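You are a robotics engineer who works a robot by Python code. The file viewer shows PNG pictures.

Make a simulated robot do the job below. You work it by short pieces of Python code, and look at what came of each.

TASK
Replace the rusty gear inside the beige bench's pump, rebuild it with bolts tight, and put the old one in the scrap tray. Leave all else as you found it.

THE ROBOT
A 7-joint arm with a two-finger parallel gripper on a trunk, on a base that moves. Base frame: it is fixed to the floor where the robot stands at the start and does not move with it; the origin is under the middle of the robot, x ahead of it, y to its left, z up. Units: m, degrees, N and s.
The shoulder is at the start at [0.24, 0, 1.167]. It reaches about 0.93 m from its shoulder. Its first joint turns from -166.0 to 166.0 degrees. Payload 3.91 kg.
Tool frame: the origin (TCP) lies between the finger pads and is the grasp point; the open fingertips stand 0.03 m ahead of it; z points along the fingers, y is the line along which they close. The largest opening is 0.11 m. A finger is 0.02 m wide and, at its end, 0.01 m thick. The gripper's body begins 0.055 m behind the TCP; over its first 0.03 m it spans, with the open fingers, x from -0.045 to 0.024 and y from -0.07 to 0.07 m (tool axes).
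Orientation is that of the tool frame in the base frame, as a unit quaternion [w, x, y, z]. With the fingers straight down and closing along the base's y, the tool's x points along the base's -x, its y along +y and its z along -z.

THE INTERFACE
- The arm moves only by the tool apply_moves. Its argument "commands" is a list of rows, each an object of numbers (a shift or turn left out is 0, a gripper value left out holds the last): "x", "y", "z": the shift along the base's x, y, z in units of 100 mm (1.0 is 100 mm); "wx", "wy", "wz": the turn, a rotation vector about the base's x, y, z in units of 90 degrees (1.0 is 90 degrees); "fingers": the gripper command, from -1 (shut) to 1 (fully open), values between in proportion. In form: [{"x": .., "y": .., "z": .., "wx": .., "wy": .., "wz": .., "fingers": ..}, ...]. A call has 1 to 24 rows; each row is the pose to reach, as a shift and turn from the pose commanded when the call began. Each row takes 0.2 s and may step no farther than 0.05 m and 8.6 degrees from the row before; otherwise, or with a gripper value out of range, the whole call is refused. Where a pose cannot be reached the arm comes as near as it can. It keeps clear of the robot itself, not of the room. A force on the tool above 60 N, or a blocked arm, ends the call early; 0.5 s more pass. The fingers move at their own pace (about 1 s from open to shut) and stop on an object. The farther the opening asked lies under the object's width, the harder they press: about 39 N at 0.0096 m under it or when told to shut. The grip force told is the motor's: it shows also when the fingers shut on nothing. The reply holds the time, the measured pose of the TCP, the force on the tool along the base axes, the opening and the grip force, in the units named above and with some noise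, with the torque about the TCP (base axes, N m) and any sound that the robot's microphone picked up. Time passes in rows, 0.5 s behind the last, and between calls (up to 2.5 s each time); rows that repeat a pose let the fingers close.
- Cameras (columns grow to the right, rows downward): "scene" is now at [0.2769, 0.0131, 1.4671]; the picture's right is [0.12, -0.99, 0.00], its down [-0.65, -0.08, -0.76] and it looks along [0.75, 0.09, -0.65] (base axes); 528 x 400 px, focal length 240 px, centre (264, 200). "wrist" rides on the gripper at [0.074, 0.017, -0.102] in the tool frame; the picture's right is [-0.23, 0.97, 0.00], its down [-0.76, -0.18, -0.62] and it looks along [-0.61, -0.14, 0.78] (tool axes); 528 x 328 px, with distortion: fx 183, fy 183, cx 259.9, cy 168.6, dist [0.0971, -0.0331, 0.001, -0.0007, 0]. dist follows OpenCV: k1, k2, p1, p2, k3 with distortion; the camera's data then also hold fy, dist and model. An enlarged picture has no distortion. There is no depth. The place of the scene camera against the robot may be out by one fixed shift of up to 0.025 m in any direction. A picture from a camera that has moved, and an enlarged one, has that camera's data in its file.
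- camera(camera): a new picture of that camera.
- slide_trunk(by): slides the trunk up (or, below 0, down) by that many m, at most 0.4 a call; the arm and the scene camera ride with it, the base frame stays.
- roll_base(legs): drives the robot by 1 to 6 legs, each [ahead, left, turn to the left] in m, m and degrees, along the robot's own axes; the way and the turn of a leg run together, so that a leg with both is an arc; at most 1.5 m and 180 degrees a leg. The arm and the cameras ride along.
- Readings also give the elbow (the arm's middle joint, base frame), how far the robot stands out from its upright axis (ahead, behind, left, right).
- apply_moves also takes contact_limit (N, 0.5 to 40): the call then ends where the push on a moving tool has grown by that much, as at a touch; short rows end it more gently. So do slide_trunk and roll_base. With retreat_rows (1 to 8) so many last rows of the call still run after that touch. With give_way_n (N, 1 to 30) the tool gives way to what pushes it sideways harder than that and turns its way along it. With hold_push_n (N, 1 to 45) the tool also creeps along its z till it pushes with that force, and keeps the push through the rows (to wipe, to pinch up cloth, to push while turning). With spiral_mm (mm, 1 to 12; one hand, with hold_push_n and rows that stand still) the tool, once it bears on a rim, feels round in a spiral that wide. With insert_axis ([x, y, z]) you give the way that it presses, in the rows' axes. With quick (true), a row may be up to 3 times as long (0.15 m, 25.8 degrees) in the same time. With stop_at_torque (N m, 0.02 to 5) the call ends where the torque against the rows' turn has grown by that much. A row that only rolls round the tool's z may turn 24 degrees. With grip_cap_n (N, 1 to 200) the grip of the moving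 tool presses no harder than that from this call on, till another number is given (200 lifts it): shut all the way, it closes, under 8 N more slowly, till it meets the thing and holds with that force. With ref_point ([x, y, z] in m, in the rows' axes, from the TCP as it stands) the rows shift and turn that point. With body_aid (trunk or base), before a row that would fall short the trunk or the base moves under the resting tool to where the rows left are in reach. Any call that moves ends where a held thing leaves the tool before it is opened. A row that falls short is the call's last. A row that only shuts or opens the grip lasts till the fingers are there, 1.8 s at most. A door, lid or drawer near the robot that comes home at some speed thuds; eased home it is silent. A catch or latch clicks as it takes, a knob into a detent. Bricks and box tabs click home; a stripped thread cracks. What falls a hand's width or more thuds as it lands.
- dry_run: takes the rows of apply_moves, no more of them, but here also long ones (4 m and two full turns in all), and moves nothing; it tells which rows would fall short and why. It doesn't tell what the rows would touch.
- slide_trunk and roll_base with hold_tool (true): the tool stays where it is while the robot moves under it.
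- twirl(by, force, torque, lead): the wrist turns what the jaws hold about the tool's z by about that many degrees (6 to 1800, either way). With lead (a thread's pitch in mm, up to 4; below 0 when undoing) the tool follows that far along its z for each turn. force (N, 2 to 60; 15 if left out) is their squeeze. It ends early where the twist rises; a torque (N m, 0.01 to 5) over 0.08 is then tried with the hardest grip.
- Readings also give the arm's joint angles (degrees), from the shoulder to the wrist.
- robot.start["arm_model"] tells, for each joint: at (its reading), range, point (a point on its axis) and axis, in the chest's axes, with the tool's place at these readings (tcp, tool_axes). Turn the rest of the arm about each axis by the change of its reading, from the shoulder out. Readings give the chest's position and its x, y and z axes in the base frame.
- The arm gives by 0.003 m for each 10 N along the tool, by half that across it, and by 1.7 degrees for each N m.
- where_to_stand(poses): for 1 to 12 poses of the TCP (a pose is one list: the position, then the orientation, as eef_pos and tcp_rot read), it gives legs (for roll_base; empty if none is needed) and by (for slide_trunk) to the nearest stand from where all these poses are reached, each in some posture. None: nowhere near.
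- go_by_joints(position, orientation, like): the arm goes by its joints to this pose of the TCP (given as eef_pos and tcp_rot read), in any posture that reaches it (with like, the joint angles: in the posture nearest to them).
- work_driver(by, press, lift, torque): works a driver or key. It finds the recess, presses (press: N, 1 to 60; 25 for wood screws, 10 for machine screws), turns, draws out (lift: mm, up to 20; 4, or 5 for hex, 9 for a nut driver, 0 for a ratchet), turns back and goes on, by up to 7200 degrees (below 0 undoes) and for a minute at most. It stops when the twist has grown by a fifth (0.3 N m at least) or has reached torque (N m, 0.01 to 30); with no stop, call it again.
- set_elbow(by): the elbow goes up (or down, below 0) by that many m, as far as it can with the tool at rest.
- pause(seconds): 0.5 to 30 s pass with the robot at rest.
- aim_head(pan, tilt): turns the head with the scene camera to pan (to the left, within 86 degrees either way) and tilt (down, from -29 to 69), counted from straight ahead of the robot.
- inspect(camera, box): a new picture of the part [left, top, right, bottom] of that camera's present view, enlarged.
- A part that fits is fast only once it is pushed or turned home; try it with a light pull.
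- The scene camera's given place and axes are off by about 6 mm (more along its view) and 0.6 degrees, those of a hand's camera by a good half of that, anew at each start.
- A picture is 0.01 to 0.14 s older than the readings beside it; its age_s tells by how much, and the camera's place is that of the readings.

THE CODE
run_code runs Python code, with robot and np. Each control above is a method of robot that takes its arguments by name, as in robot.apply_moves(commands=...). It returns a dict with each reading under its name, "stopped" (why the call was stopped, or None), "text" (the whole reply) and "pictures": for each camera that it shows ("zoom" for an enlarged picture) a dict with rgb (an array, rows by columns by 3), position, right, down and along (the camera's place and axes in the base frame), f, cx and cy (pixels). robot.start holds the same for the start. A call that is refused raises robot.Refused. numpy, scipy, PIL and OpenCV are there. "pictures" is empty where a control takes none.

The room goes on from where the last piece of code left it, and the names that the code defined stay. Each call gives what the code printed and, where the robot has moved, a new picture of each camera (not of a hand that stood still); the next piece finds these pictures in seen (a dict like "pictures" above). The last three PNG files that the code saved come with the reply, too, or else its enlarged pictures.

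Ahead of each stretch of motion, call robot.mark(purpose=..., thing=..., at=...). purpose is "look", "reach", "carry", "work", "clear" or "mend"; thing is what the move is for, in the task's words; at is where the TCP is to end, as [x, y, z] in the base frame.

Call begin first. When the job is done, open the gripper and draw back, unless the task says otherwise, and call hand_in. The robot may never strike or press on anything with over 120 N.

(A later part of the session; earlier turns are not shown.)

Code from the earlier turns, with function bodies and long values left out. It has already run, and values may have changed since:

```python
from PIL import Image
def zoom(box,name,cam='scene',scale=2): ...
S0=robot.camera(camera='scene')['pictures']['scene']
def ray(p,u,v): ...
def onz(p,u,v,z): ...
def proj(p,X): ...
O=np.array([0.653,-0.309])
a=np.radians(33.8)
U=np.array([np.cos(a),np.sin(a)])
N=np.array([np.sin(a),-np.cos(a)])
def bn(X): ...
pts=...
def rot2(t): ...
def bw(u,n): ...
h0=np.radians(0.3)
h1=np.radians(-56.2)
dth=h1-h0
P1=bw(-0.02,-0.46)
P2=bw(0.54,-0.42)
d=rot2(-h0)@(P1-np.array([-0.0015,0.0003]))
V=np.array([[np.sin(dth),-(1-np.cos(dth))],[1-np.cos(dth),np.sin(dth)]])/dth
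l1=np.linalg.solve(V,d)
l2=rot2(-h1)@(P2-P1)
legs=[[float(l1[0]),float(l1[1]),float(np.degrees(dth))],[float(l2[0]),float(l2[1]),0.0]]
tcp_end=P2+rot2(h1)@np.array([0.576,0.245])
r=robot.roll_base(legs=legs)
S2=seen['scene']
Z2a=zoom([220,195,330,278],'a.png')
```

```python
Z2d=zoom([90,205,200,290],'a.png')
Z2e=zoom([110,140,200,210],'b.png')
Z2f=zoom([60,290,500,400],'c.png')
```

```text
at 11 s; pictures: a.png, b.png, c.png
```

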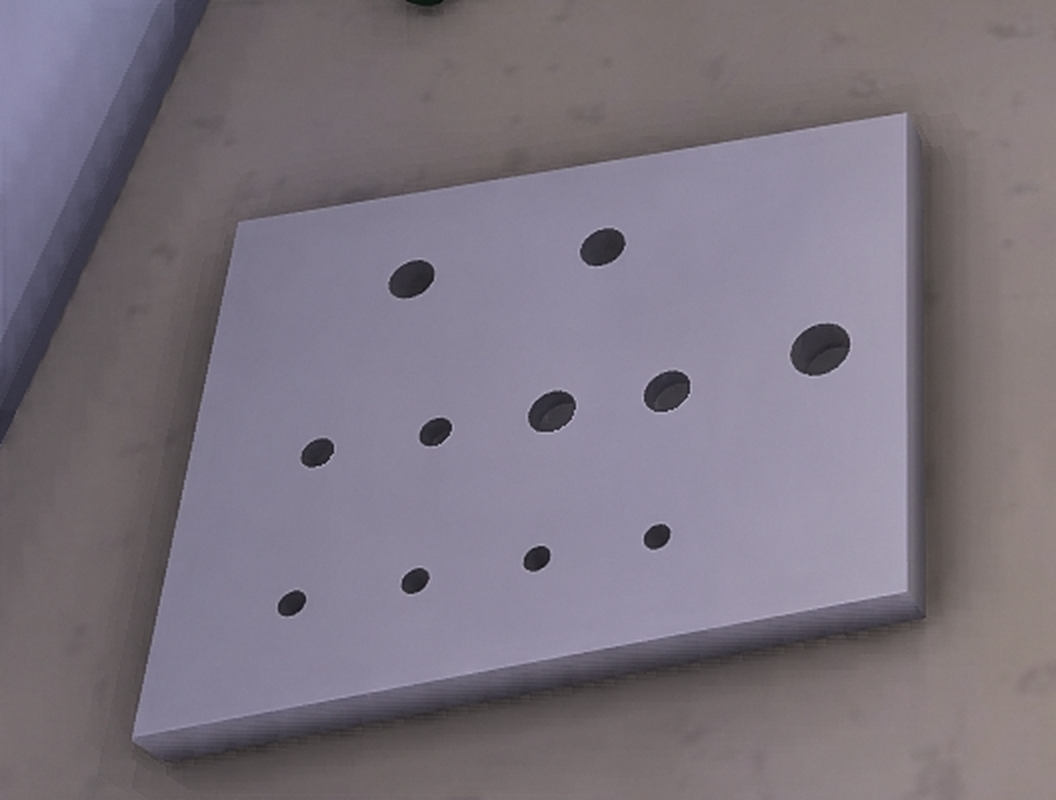

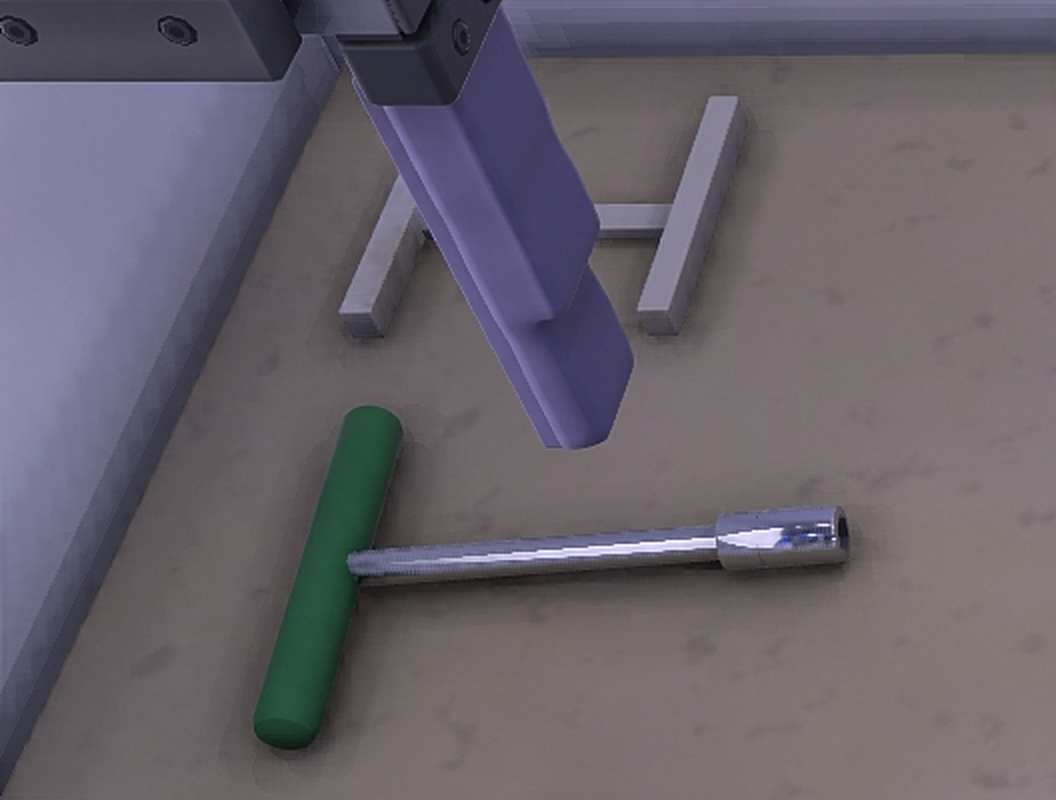

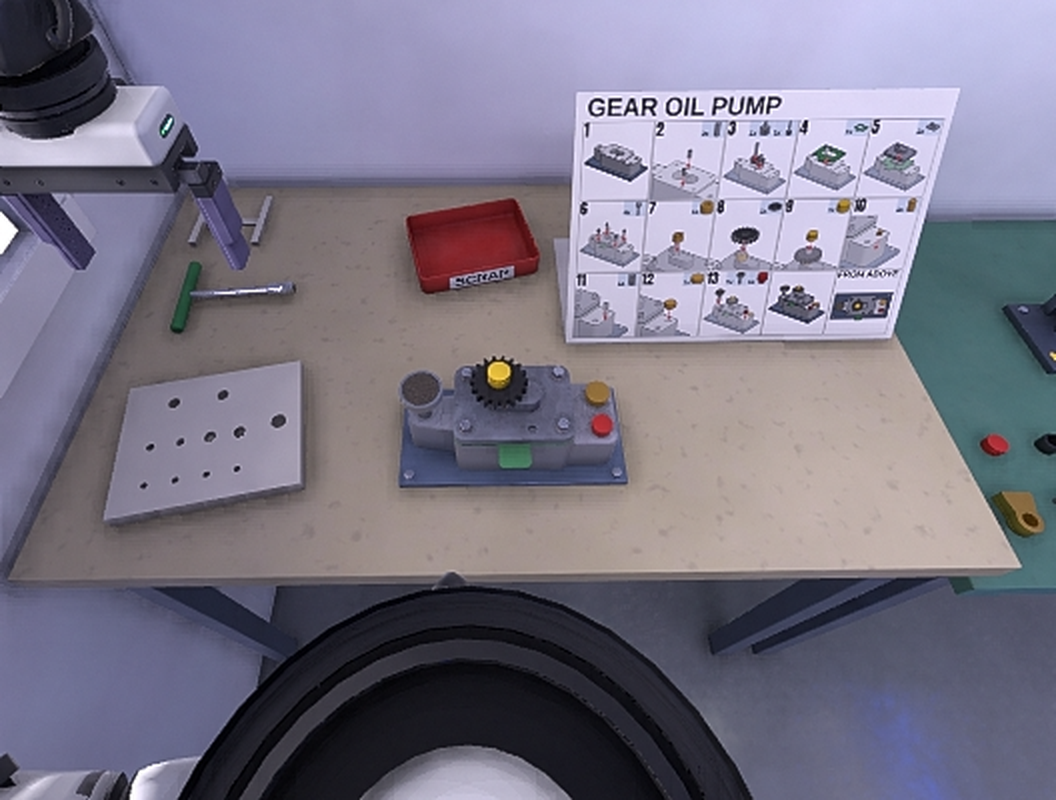

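```python
robot.mark(purpose='look',thing='new gear',at=[1.3944,-0.0021,1.14])
r=robot.aim_head(pan=86,tilt=30)
S3=robot.camera(camera='scene')['pictures']['scene']
print({k:v for k,v in S3.items() if k!='rgb'})
```

```text
{'position': array([1.0639, 0.2532, 1.4886]), 'right': array([ 0.4937, -0.8697,  0.    ]), 'down': array([-0.4349, -0.2469, -0.866 ]), 'along': array([ 0.7531,  0.4275, -0.5001]), 'f': 240.5, 'cx': 264.0, 'cy': 200.0, 'age_s': 0.029}
at 13 s; pictures: scene, wrist
```

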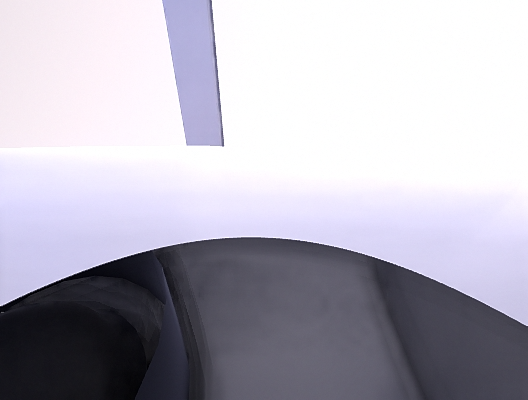

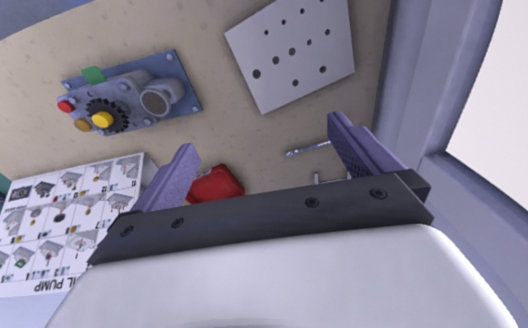

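```python
r=robot.aim_head(pan=0,tilt=50)
S4=robot.camera(camera='scene')['pictures']['scene']
print({k:v for k,v in S4.items() if k!='rgb'})
p=zoom([0,120,260,300],'a.png',cam='wrist')
Wa=zoom([45,45,215,150],'b.png',cam='wrist')
Wb=zoom([215,0,385,120],'c.png',cam='wrist')
```

```text
{'position': array([1.0157, 0.1148, 1.4508]), 'right': array([-0.8319, -0.5549,  0.    ]), 'down': array([-0.4254,  0.6377, -0.6422]), 'along': array([ 0.3563, -0.5342, -0.7666]), 'f': 240.5, 'cx': 264.0, 'cy': 200.0, 'age_s': 0.037}
at 15 s; pictures: scene, wrist, a.png, b.png, c.png
```

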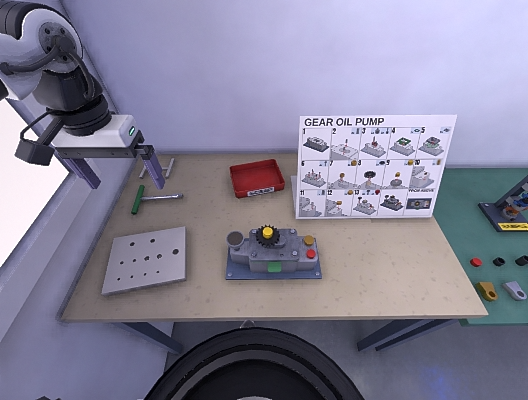

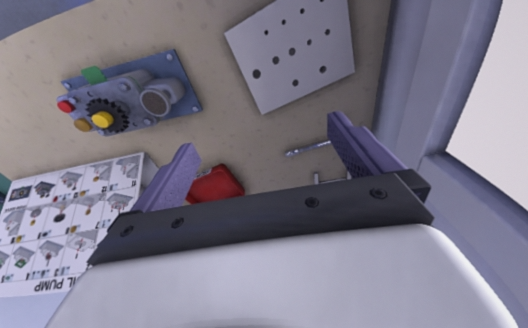

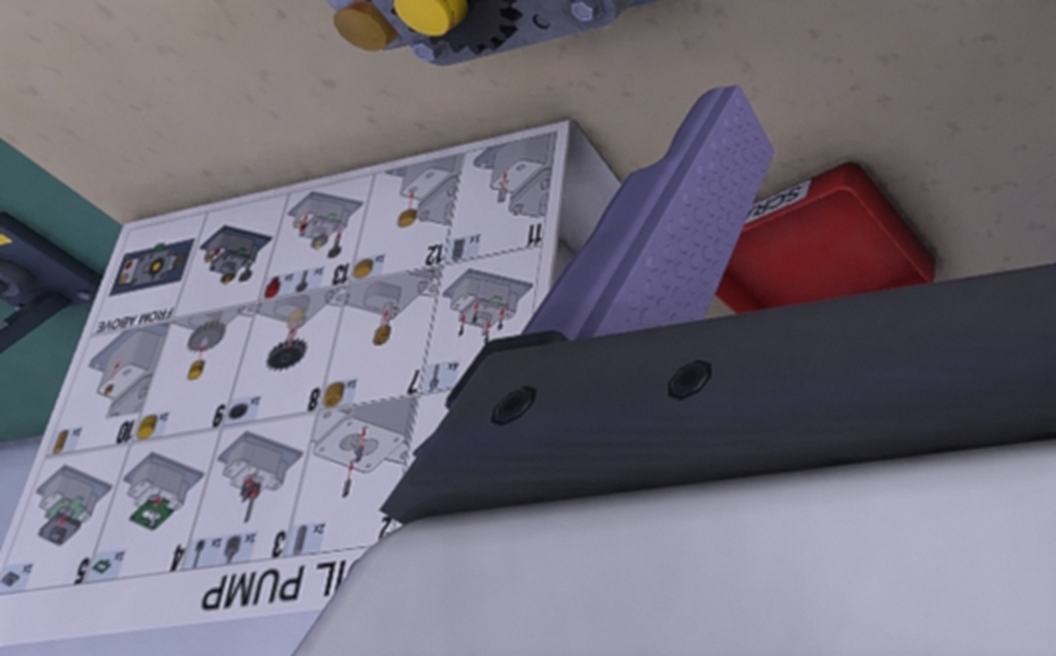

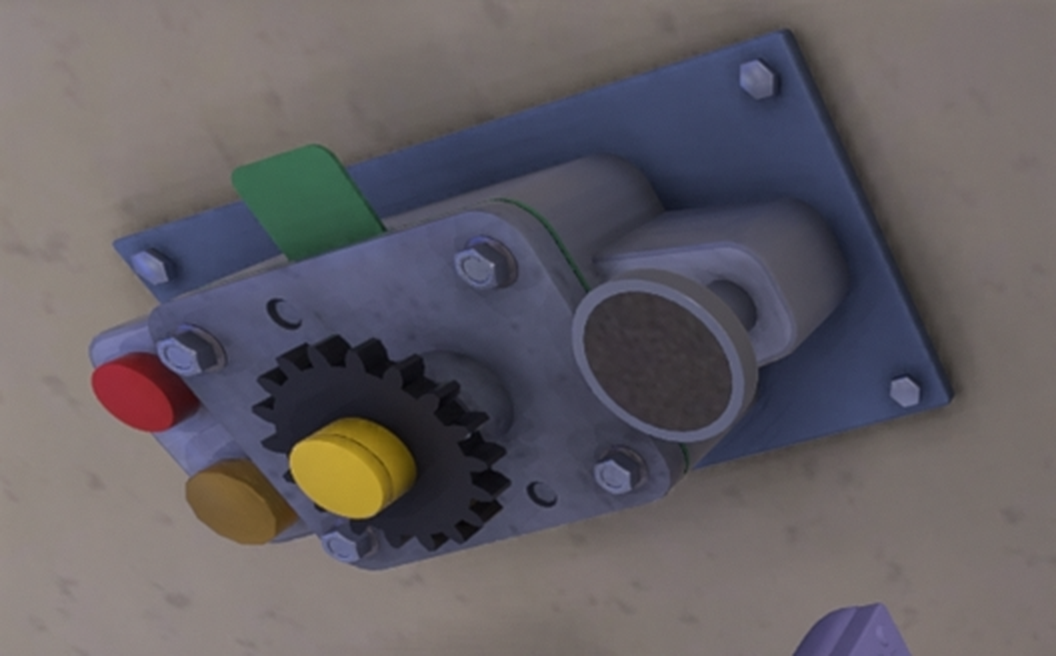

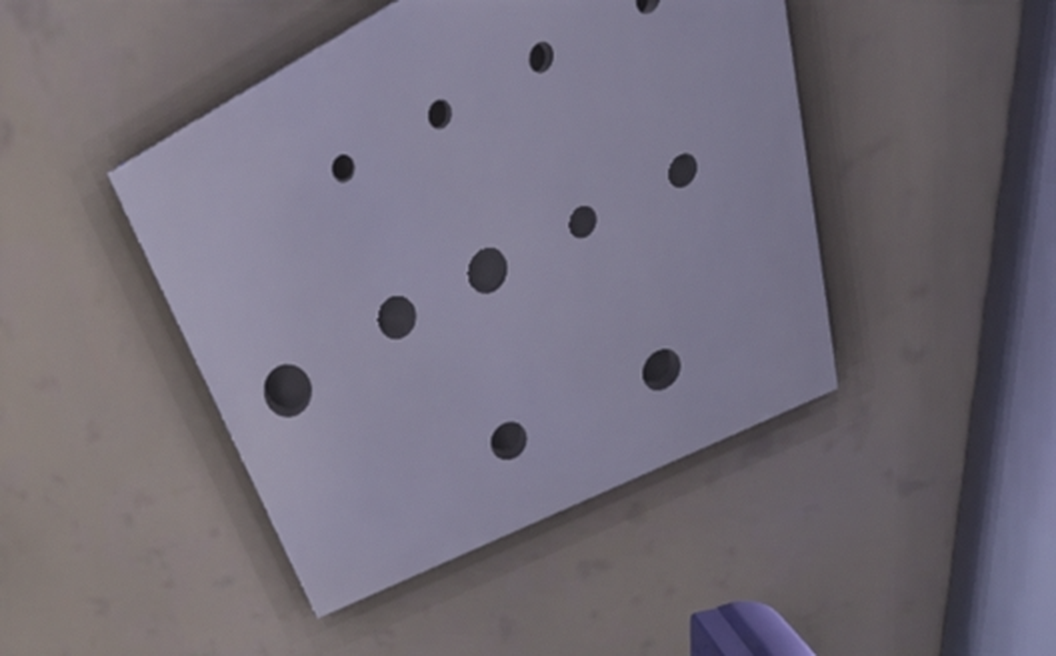

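```python
RB=np.array([[N[0],U[0],0],[N[1],U[1],0],[0,0,1.]]); OB=np.array([O[0],O[1],0])
def toB(X): return (np.array(X,float)-OB)@RB
def toW(X): return np.array(X,float)@RB.T+OB
def tri(obs):
    A=np.zeros((3,3)); b=np.zeros(3); rs=[]
    for p,u,v in obs:
        o,d=ray(p,u,v); M=np.eye(3)-np.outer(d,d); A+=M; b+=M@o; rs.append((o,M))
    X=np.linalg.solve(A,b)
    return X,[round(float(np.linalg.norm(M@(X-o)))*1000,1) for o,M in rs]
def h(p,u,v): return (p,u/2,v/2)
F=dict(cap=[h(Z2a,461,253),h(Wa,335,476)],
 boltFL=[h(Z2a,326,465),h(Wa,476,268)],boltFR=[h(Z2a,718,461),h(Wa,178,353)],boltBL=[h(Z2a,328,254),h(Wa,613,475)],boltBR=[h(Z2a,697,250),h(Wa,340,546)],
 strainer=[h(Z2a,147,325),h(Wa,657,359)],red=[h(Z2a,874,464),h(Wa,135,392)],brass=[h(Z2a,855,333),h(Wa,231,504)],
 baseFL=[h(Z2a,98,665),h(Wa,757,80)],baseFR=[h(Z2a,932,656),h(Wa,148,267)],dowF=[h(Z2a,593,486),h(Wa,284,313)],
 big=[h(Z2d,820,349),h(Wb,288,390)],m4=[h(Z2d,667,390),h(Wb,397,317)],m3=[h(Z2d,552,411),h(Wb,487,270)],m2=[h(Z2d,435,432),h(Wb,582,221)],m1=[h(Z2d,317,452),h(Wb,682,170)],
 g1=[h(Z2d,411,279),h(Wb,661,369)],g2=[h(Z2d,603,246),h(Wb,508,440)],s4=[h(Z2d,657,536),h(Wb,343,167)],s3=[h(Z2d,537,558),h(Wb,440,113)],s2=[h(Z2d,415,580),h(Wb,541,56)],
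 cFR=[h(Z2d,907,591),h(Wb,108,173)],cBR=[h(Z2d,906,113),h(Wb,318,616)],cBL=[h(Z2d,238,222),h(Wb,837,388)])
for k,o in F.items():
    X,e=tri(o); print(k,toB(X),e)
print(toB([1.3944,-0.0021,1.14]),toB([0.8691,0.3346,0]),toB([1.2785,0.3324,1.3011]))
print(robot.apply_moves.__doc__)
```

```text
cap [0.1551 0.5291 0.9645] [5.0, 5.0]
boltFL [0.1239 0.5631 0.9165] [3.6, 3.6]
boltFR [0.126  0.4626 0.9119] [4.7, 4.7]
boltBL [0.1849 0.5641 0.9182] [5.1, 5.1]
boltBR [0.1884 0.4634 0.9132] [5.7, 5.7]
strainer [0.1523 0.6089 0.9376] [4.0, 4.0]
red [0.1357 0.418  0.8904] [5.2, 5.2]
brass [0.1739 0.419  0.8927] [6.1, 6.1]
baseFL [0.1036 0.627  0.8433] [1.8, 1.8]
baseFR [0.1083 0.3957 0.8317] [3.8, 3.8]
dowF [0.1235 0.4943 0.9048] [3.8, 3.8]
big [0.1597 0.7768 0.8613] [1.4, 1.4]
m4 [0.146  0.8156 0.8646] [0.5, 0.5]
m3 [0.139  0.8447 0.8668] [0.2, 0.2]
m2 [0.1323 0.8737 0.8688] [1.0, 1.0]
m1 [0.1258 0.9025 0.8707] [1.8, 1.8]
g1 [0.1764 0.8929 0.8756] [0.2, 0.2]
g2 [0.1886 0.8439 0.8711] [1.3, 1.3]
s4 [0.1044 0.8078 0.8612] [0.4, 0.4]
s3 [0.098  0.8376 0.8625] [1.0, 1.0]
s2 [0.0915 0.8669 0.8644] [1.8, 1.8]
cFR [0.0907 0.739  0.8545] [0.3, 0.3]
cBR [0.2383 0.7683 0.8624] [3.8, 3.8]
cBL [0.1919 0.9443 0.8827] [1.0, 1.0]
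[0.1574 0.7868 1.14  ] [-0.4146  0.5376  0.    ] [-0.185   0.8766  1.3011]
None
at 15 s; pictures: none, as the robot has not moved
```

```python
from scipy.spatial.transform import Rotation as Rot, Slerp
import cv2
R0=np.diag([-1.,1,-1])
def Rv(ax,deg): return Rot.from_rotvec(np.radians(deg)*np.array(ax,float)/np.linalg.norm(ax)).as_matrix()
def Rd(yaw): return Rv([0,0,1],yaw)@R0
def q2R(q): return Rot.from_quat([q[1],q[2],q[3],q[0]]).as_matrix()
def R2q(R): q=Rot.from_matrix(R).as_quat(); return [float(q[3]),float(q[0]),float(q[1]),float(q[2])]
ST={}
def upd(r,cmd=None):
    ST['r']=r; ST['p']=toB(r['eef_pos']); ST['R']=RB.T@q2R(r['tcp_rot'])
    if cmd is None: ST['cp'],ST['cR']=ST['p'].copy(),ST['R'].copy()
    else: ST['cp'],ST['cR']=np.array(cmd[0],float),cmd[1].copy()
def rep(r=None):
    r=r or ST['r']
    R=ST['R']; yaw=np.degrees(np.arctan2(-R[0,1],R[1,1]))
    print('t',r['clock'],'p',ST['p'],'yaw %.1f'%yaw,'zaxis',R[:,2].round(3),'F',(np.array(r['force'])@RB).round(1),'T',(np.array(r['ft_torque'])@RB).round(2),'gap',r['finger_gap'],r['finger_force'])
    print('   q',r['joint angles'],'elbow',toB(r['elbow']).round(3),'trunk',r['trunk travel left (down, up)'],'stopped:',r['stopped'])
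    known=('clock','eef_pos','tcp_rot','force:','ft_torque','finger_','joint angles','elbow','trunk travel','robot x','stands out','chest','head pan')
    for l in r['text'].split('\n'):
        if l.strip() and not l.startswith(known): print('   >>',l)
def fing(gap): return float(np.clip(gap/0.055-1,-1,1))
def row(p,R,g=None):
    d=RB@(np.array(p)-ST['cp'])*10; w=RB@Rot.from_matrix(R@ST['cR'].T).as_rotvec()/(np.pi/2)
    o=dict(x=float(d[0]),y=float(d[1]),z=float(d[2]),wx=float(w[0]),wy=float(w[1]),wz=float(w[2]))
    if g is not None: o['fingers']=fing(g)
    return o
def plan(wps,step=0.04,ang=8.0,rnd=0.03,ease=True):
    # wps: list of (p,R or None,gap or None); dense path with rounded corners, resampled in rows
    P=[ST['cp']];Rs=[ST['cR']];G=[None]
    for w in wps:
        P.append(np.array(w[0],float)); Rs.append(w[1] if len(w)>1 and w[1] is not None else Rs[-1]); G.append(w[2] if len(w)>2 else None)
    n=len(P)-1; sl=Slerp(np.arange(n+1),Rot.from_matrix(np.array(Rs)))
    ts=np.linspace(0,n,n*200+1); pos=np.stack([np.interp(ts,np.arange(n+1),np.array(P)[:,k]) for k in range(3)],1)
    for i in range(1,n):
        l0=np.linalg.norm(P[i]-P[i-1]); l1=np.linalg.norm(P[i+1]-P[i])
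        if min(l0,l1)<1e-4 or rnd<=0: continue
        f0=min(rnd/l0,0.45); f1=min(rnd/l1,0.45); A=P[i]+(P[i-1]-P[i])*f0; C=P[i]+(P[i+1]-P[i])*f1
        m=(ts>=i-f0)&(ts<=i+f1); s=np.where(ts[m]<i,(ts[m]-i+f0)/f0*0.5,0.5+(ts[m]-i)/f1*0.5)[:,None]
        pos[m]=(1-s)**2*A+2*s*(1-s)*P[i]+s**2*C
    rr=sl(ts); da=np.degrees((rr[1:]*rr[:-1].inv()).magnitude()); dp=np.linalg.norm(np.diff(pos,axis=0),axis=1)
    c=np.r_[0,np.cumsum(np.maximum(np.maximum(da/ang,dp/step),1e-9))]; L=c[-1]
    if ease and L>1.5:
        k=int(np.ceil(L+1.0)); inc=np.ones(k); inc[0]=0.6; inc[-1]=0.4; 
    else:
        k=max(1,int(np.ceil(L))); inc=np.ones(k)
    cs=np.cumsum(inc)/inc.sum()*L
    out=[]
    for x in cs:
        t=min(np.interp(x,c,ts),n); p=np.array([np.interp(t,ts,pos[:,k]) for k in range(3)])
        out.append((p,sl(t).as_matrix(),G[min(n,int(np.ceil(t-1e-6)))] if t>1e-6 else G[1]))
    return out
def run(poses,**kw):
    for i in range(0,len(poses),24):
        ch=poses[i:i+24]
        r=robot.apply_moves(commands=[row(*c) for c in ch],**kw)
        free=not r['stopped'] and not any(k in kw for k in ('hold_push_n','give_way_n')) and 'short' not in r['text']
        upd(r,ch[-1] if free else None)
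        if r['stopped'] or 'short' in r['text']: break
    rep(); return r
def go(wps,step=0.04,ang=8.0,rnd=0.03,ease=True,**kw): return run(plan(wps,step,ang,rnd,ease),**kw)
def dry(wps):
    print(robot.dry_run(commands=[row(w[0],w[1]) for w in wps])['text'])
def mark(purpose,thing,p): robot.mark(purpose=purpose,thing=thing,at=[float(x) for x in toW(p)])
upd(r); rep()
Rlook=Rv([1,0,0],-38)@Rd(-90); print(Rlook)
dry([([0.40,0.66,1.22],Rlook)])
```

```text
t 14.8 p [0.1581 0.785  1.1403] yaw -0.1 zaxis [ 0.  0. -1.] F [-0.3 -0.1 -0.1] T [-0.02  0.02  0.01] gap 0.1101 0.1
   q [-98.1, 110.2, 75.0, 113.7, -114.5, -94.9, -19.3] elbow [-0.19   0.875  1.301] trunk [-0.682, 0.0] stopped: None
[[-0.      1.      0.    ]
 [ 0.788   0.     -0.6157]
 [-0.6157 -0.     -0.788 ]]
every row is in reach
at 15 s; pictures: scene, wrist
```

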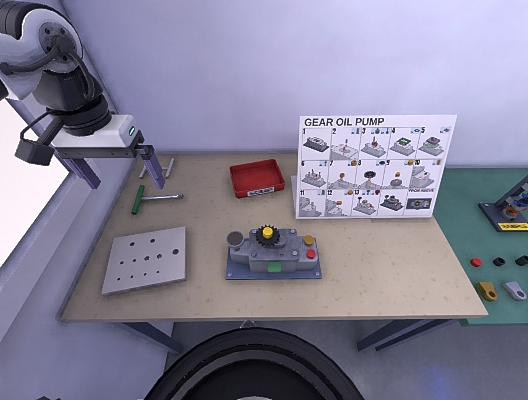

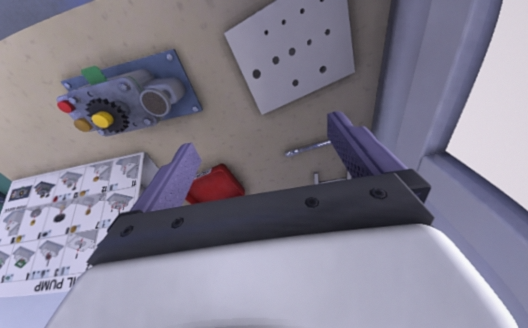

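```python
def campic(cam): return robot.camera(camera=cam)['pictures'][cam]
def projd(p,X):
    X=np.array(X,float)-np.array(p['position']); z=X@np.array(p['along']); x=X@np.array(p['right'])/z; y=X@np.array(p['down'])/z
    if 'dist' in p:
        r2=x*x+y*y; k=1+p['dist'][0]*r2+p['dist'][1]*r2*r2; x*=k; y*=k
    return np.array([p['cx']+p['f']*x,p['cy']+p['f']*y])
def zat(cam,XB,w=88,name=None,scale=2):
    p=campic(cam); H,Wd=p['rgb'].shape[:2]; c=projd(p,toW(XB)); hh=w*H/Wd
    l=float(np.clip(c[0]-w/2,0,Wd-w)); t=float(np.clip(c[1]-hh/2,0,H-hh))
    r=robot.inspect(camera=cam,box=[int(round(l)),int(round(t)),int(round(l+w)),int(round(t+hh))]); z=dict(r['pictures']['zoom'])
    z['cam']=cam; z['tcp']=ST['p'].copy(); z['R']=ST['R'].copy()
    if name:
        im=Image.fromarray(z['rgb']); im.resize((int(im.width*scale),int(im.height*scale)),Image.LANCZOS).save(name)
    return z
V={}
V['s_plate']=zat('scene',[0.145,0.84,0.862],100)
V['s_pump']=zat('scene',[0.155,0.52,0.90],100)
V['s_wr']=zat('scene',[0.37,0.87,0.85],88)
V['s_fing0']=zat('scene',ST['p']+[0,0,-0.01],110)
V['w0_plate']=zat('wrist',[0.145,0.84,0.862],150)
V['w0_pump']=zat('wrist',[0.155,0.53,0.91],120)
V['w0_f1']=zat('wrist',ST['p']+[0,0.055,-0.02],100)
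V['w0_f2']=zat('wrist',ST['p']+[0,-0.055,-0.02],100)
mark('look','new gear',[0.40,0.66,1.22])
r=go([([0.40,0.66,1.22],Rlook)])
```

```text
t 17.8 p [0.3983 0.6599 1.2197] yaw -90.1 zaxis [-0.001 -0.62  -0.785] F [-0.2  0.2 -0.1] T [0.03 0.01 0.03] gap 0.1101 0.0
   q [-50.9, 96.6, 63.1, 58.3, -121.0, -106.3, 68.0] elbow [0.072 0.792 1.226] trunk [-0.682, 0.0] stopped: None
   >> joints allow a turn about the tool's z of: [100.0, -260.0]
at 18 s; pictures: scene, wrist, 051_zoom.png, 053_zoom.png, 055_zoom.png
```

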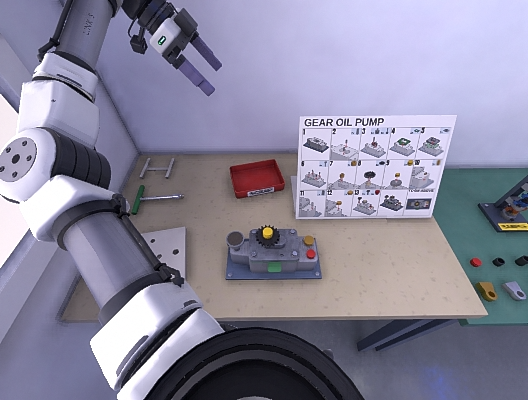

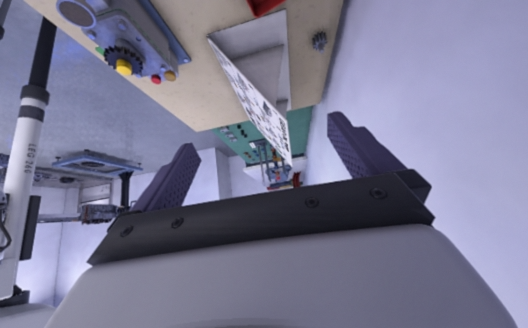

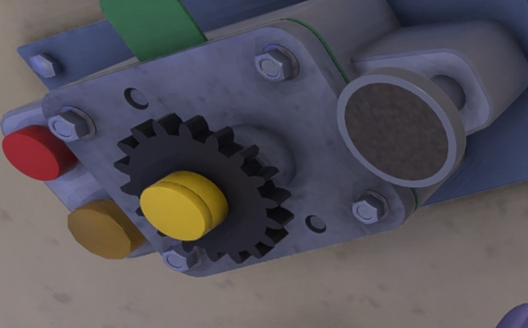

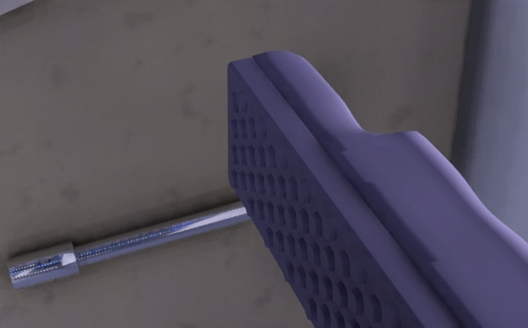

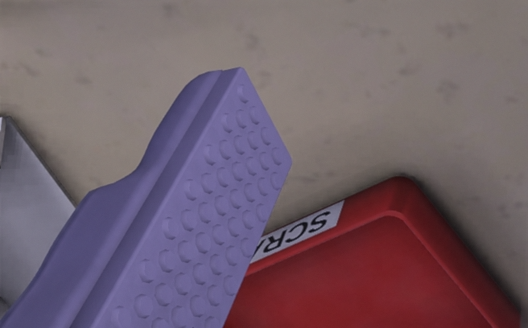

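```python
W3=seen['wrist']
Wg=zoom([276,15,364,70],'a.png',cam='wrist')
Wg2=zoom([190,0,390,170],'b.png',cam='wrist')
V['w1_pump']=zat('wrist',[0.155,0.52,0.91],150,'c.png')
V['s_fing1']=zat('scene',ST['p']+[0,0,-0.01],88)
V['s_H']=zat('scene',[0.5,0.92,0.85],88)
print(toB(onz(Wg,*projd(Wg,onz(W3,319,42,0.86)),0.86)))
```

```text
[0.5512 0.3809 0.86  ]
at 18 s; pictures: a.png, b.png, c.png
```

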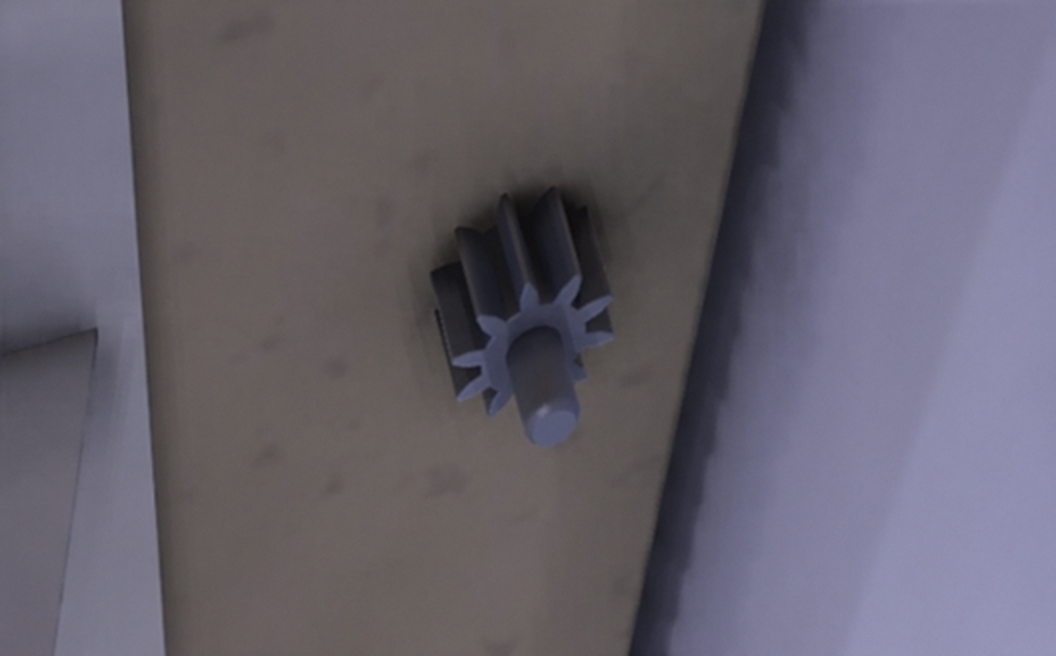

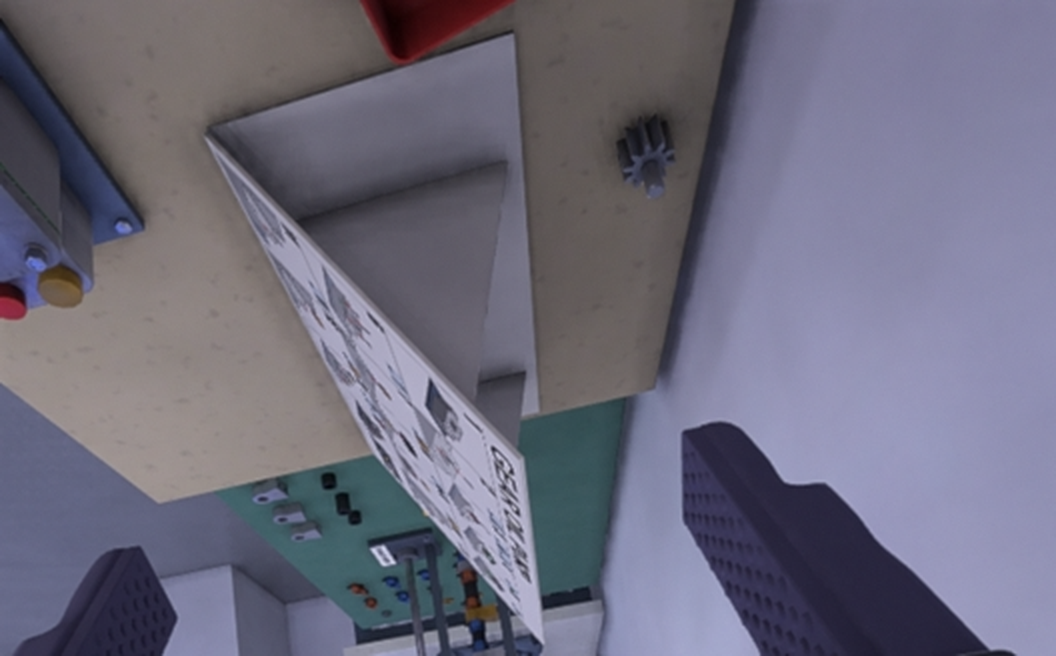

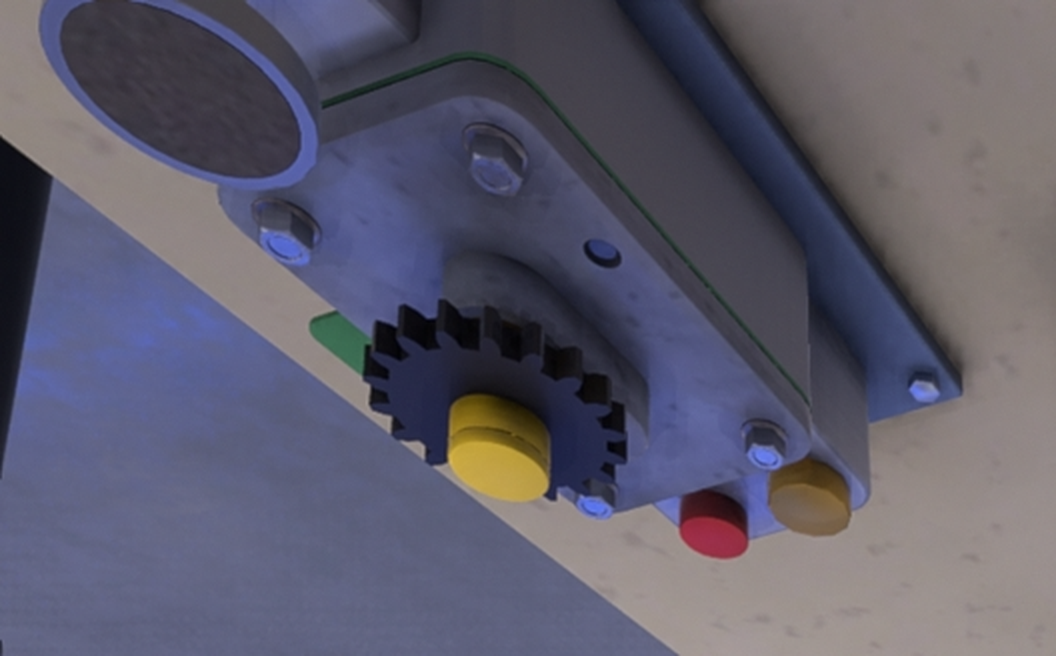

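```python
def save(z,name,scale=2):
    im=Image.fromarray(z['rgb']); im.resize((int(im.width*scale),int(im.height*scale)),Image.LANCZOS).save(name)
save(V['s_pump'],'a.png'); save(V['s_fing0'],'b.png'); save(V['s_fing1'],'c.png')
```

```text
at 18 s; pictures: a.png, b.png, c.png
```

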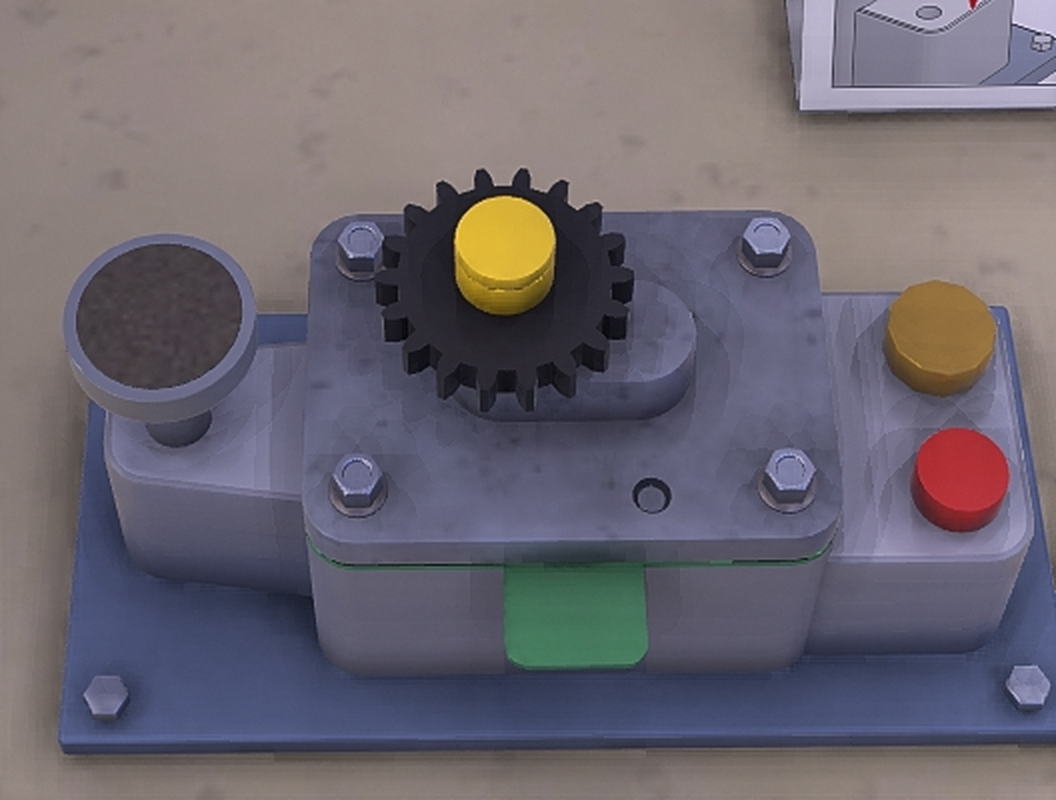

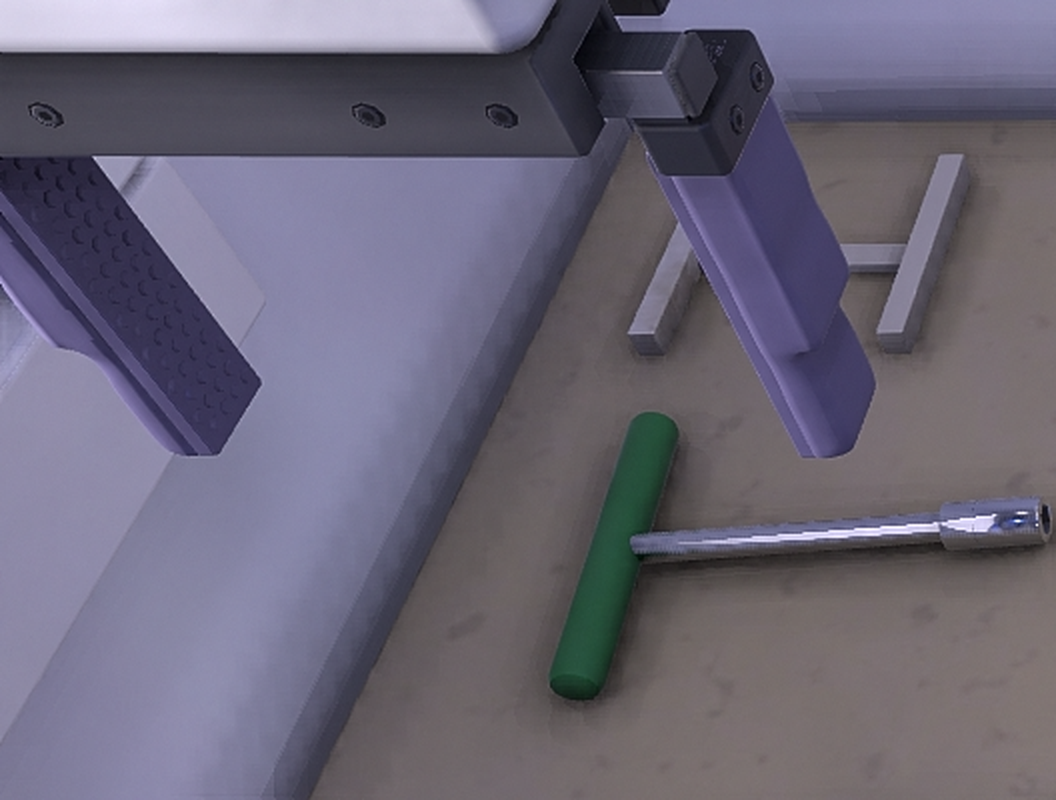

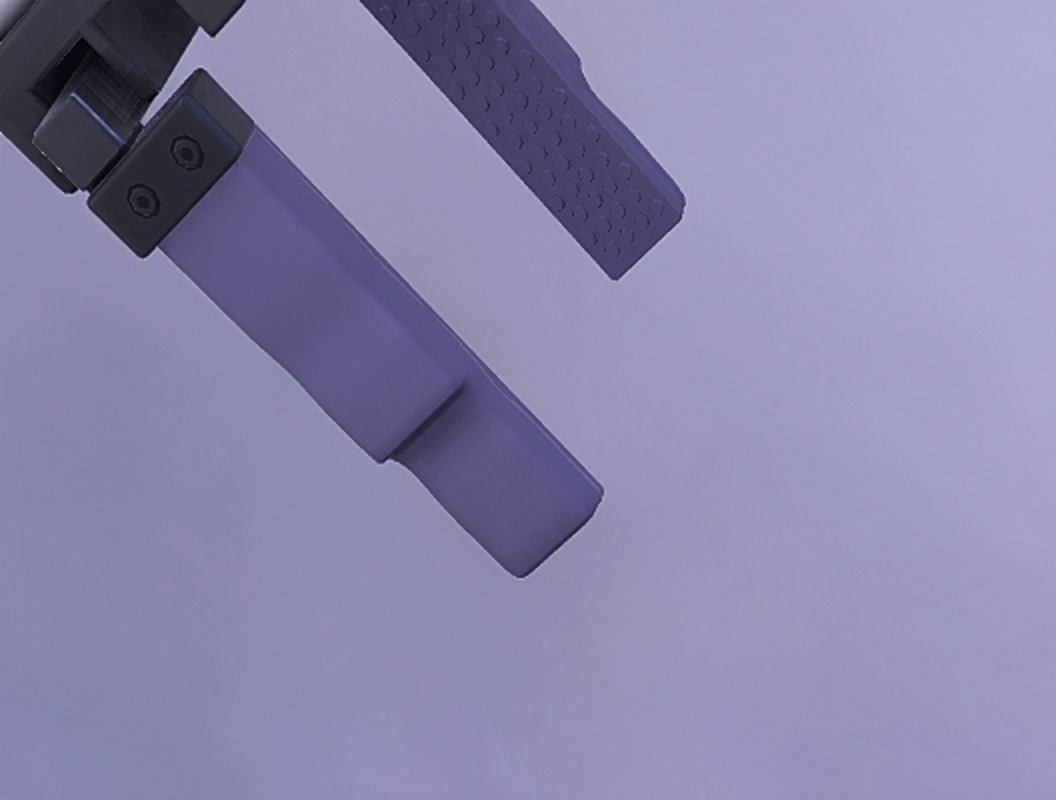

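```python
save(V['w0_pump'],'a.png'); save(V['w0_f1'],'b.png'); save(V['w0_f2'],'c.png')
for k,s in (('w0_f1',1),('w0_f2',-1)):
    z=V[k]
    print([ (projd(z,toW(z['tcp']+z['R']@np.array([x,s*0.055,0.03])))*2).round() for x in (0.01,-0.01)])
```

```text
[array([496., 134.]), array([496., 381.])]
[array([499., 151.]), array([604., 350.])]
at 18 s; pictures: a.png, b.png, c.png
```

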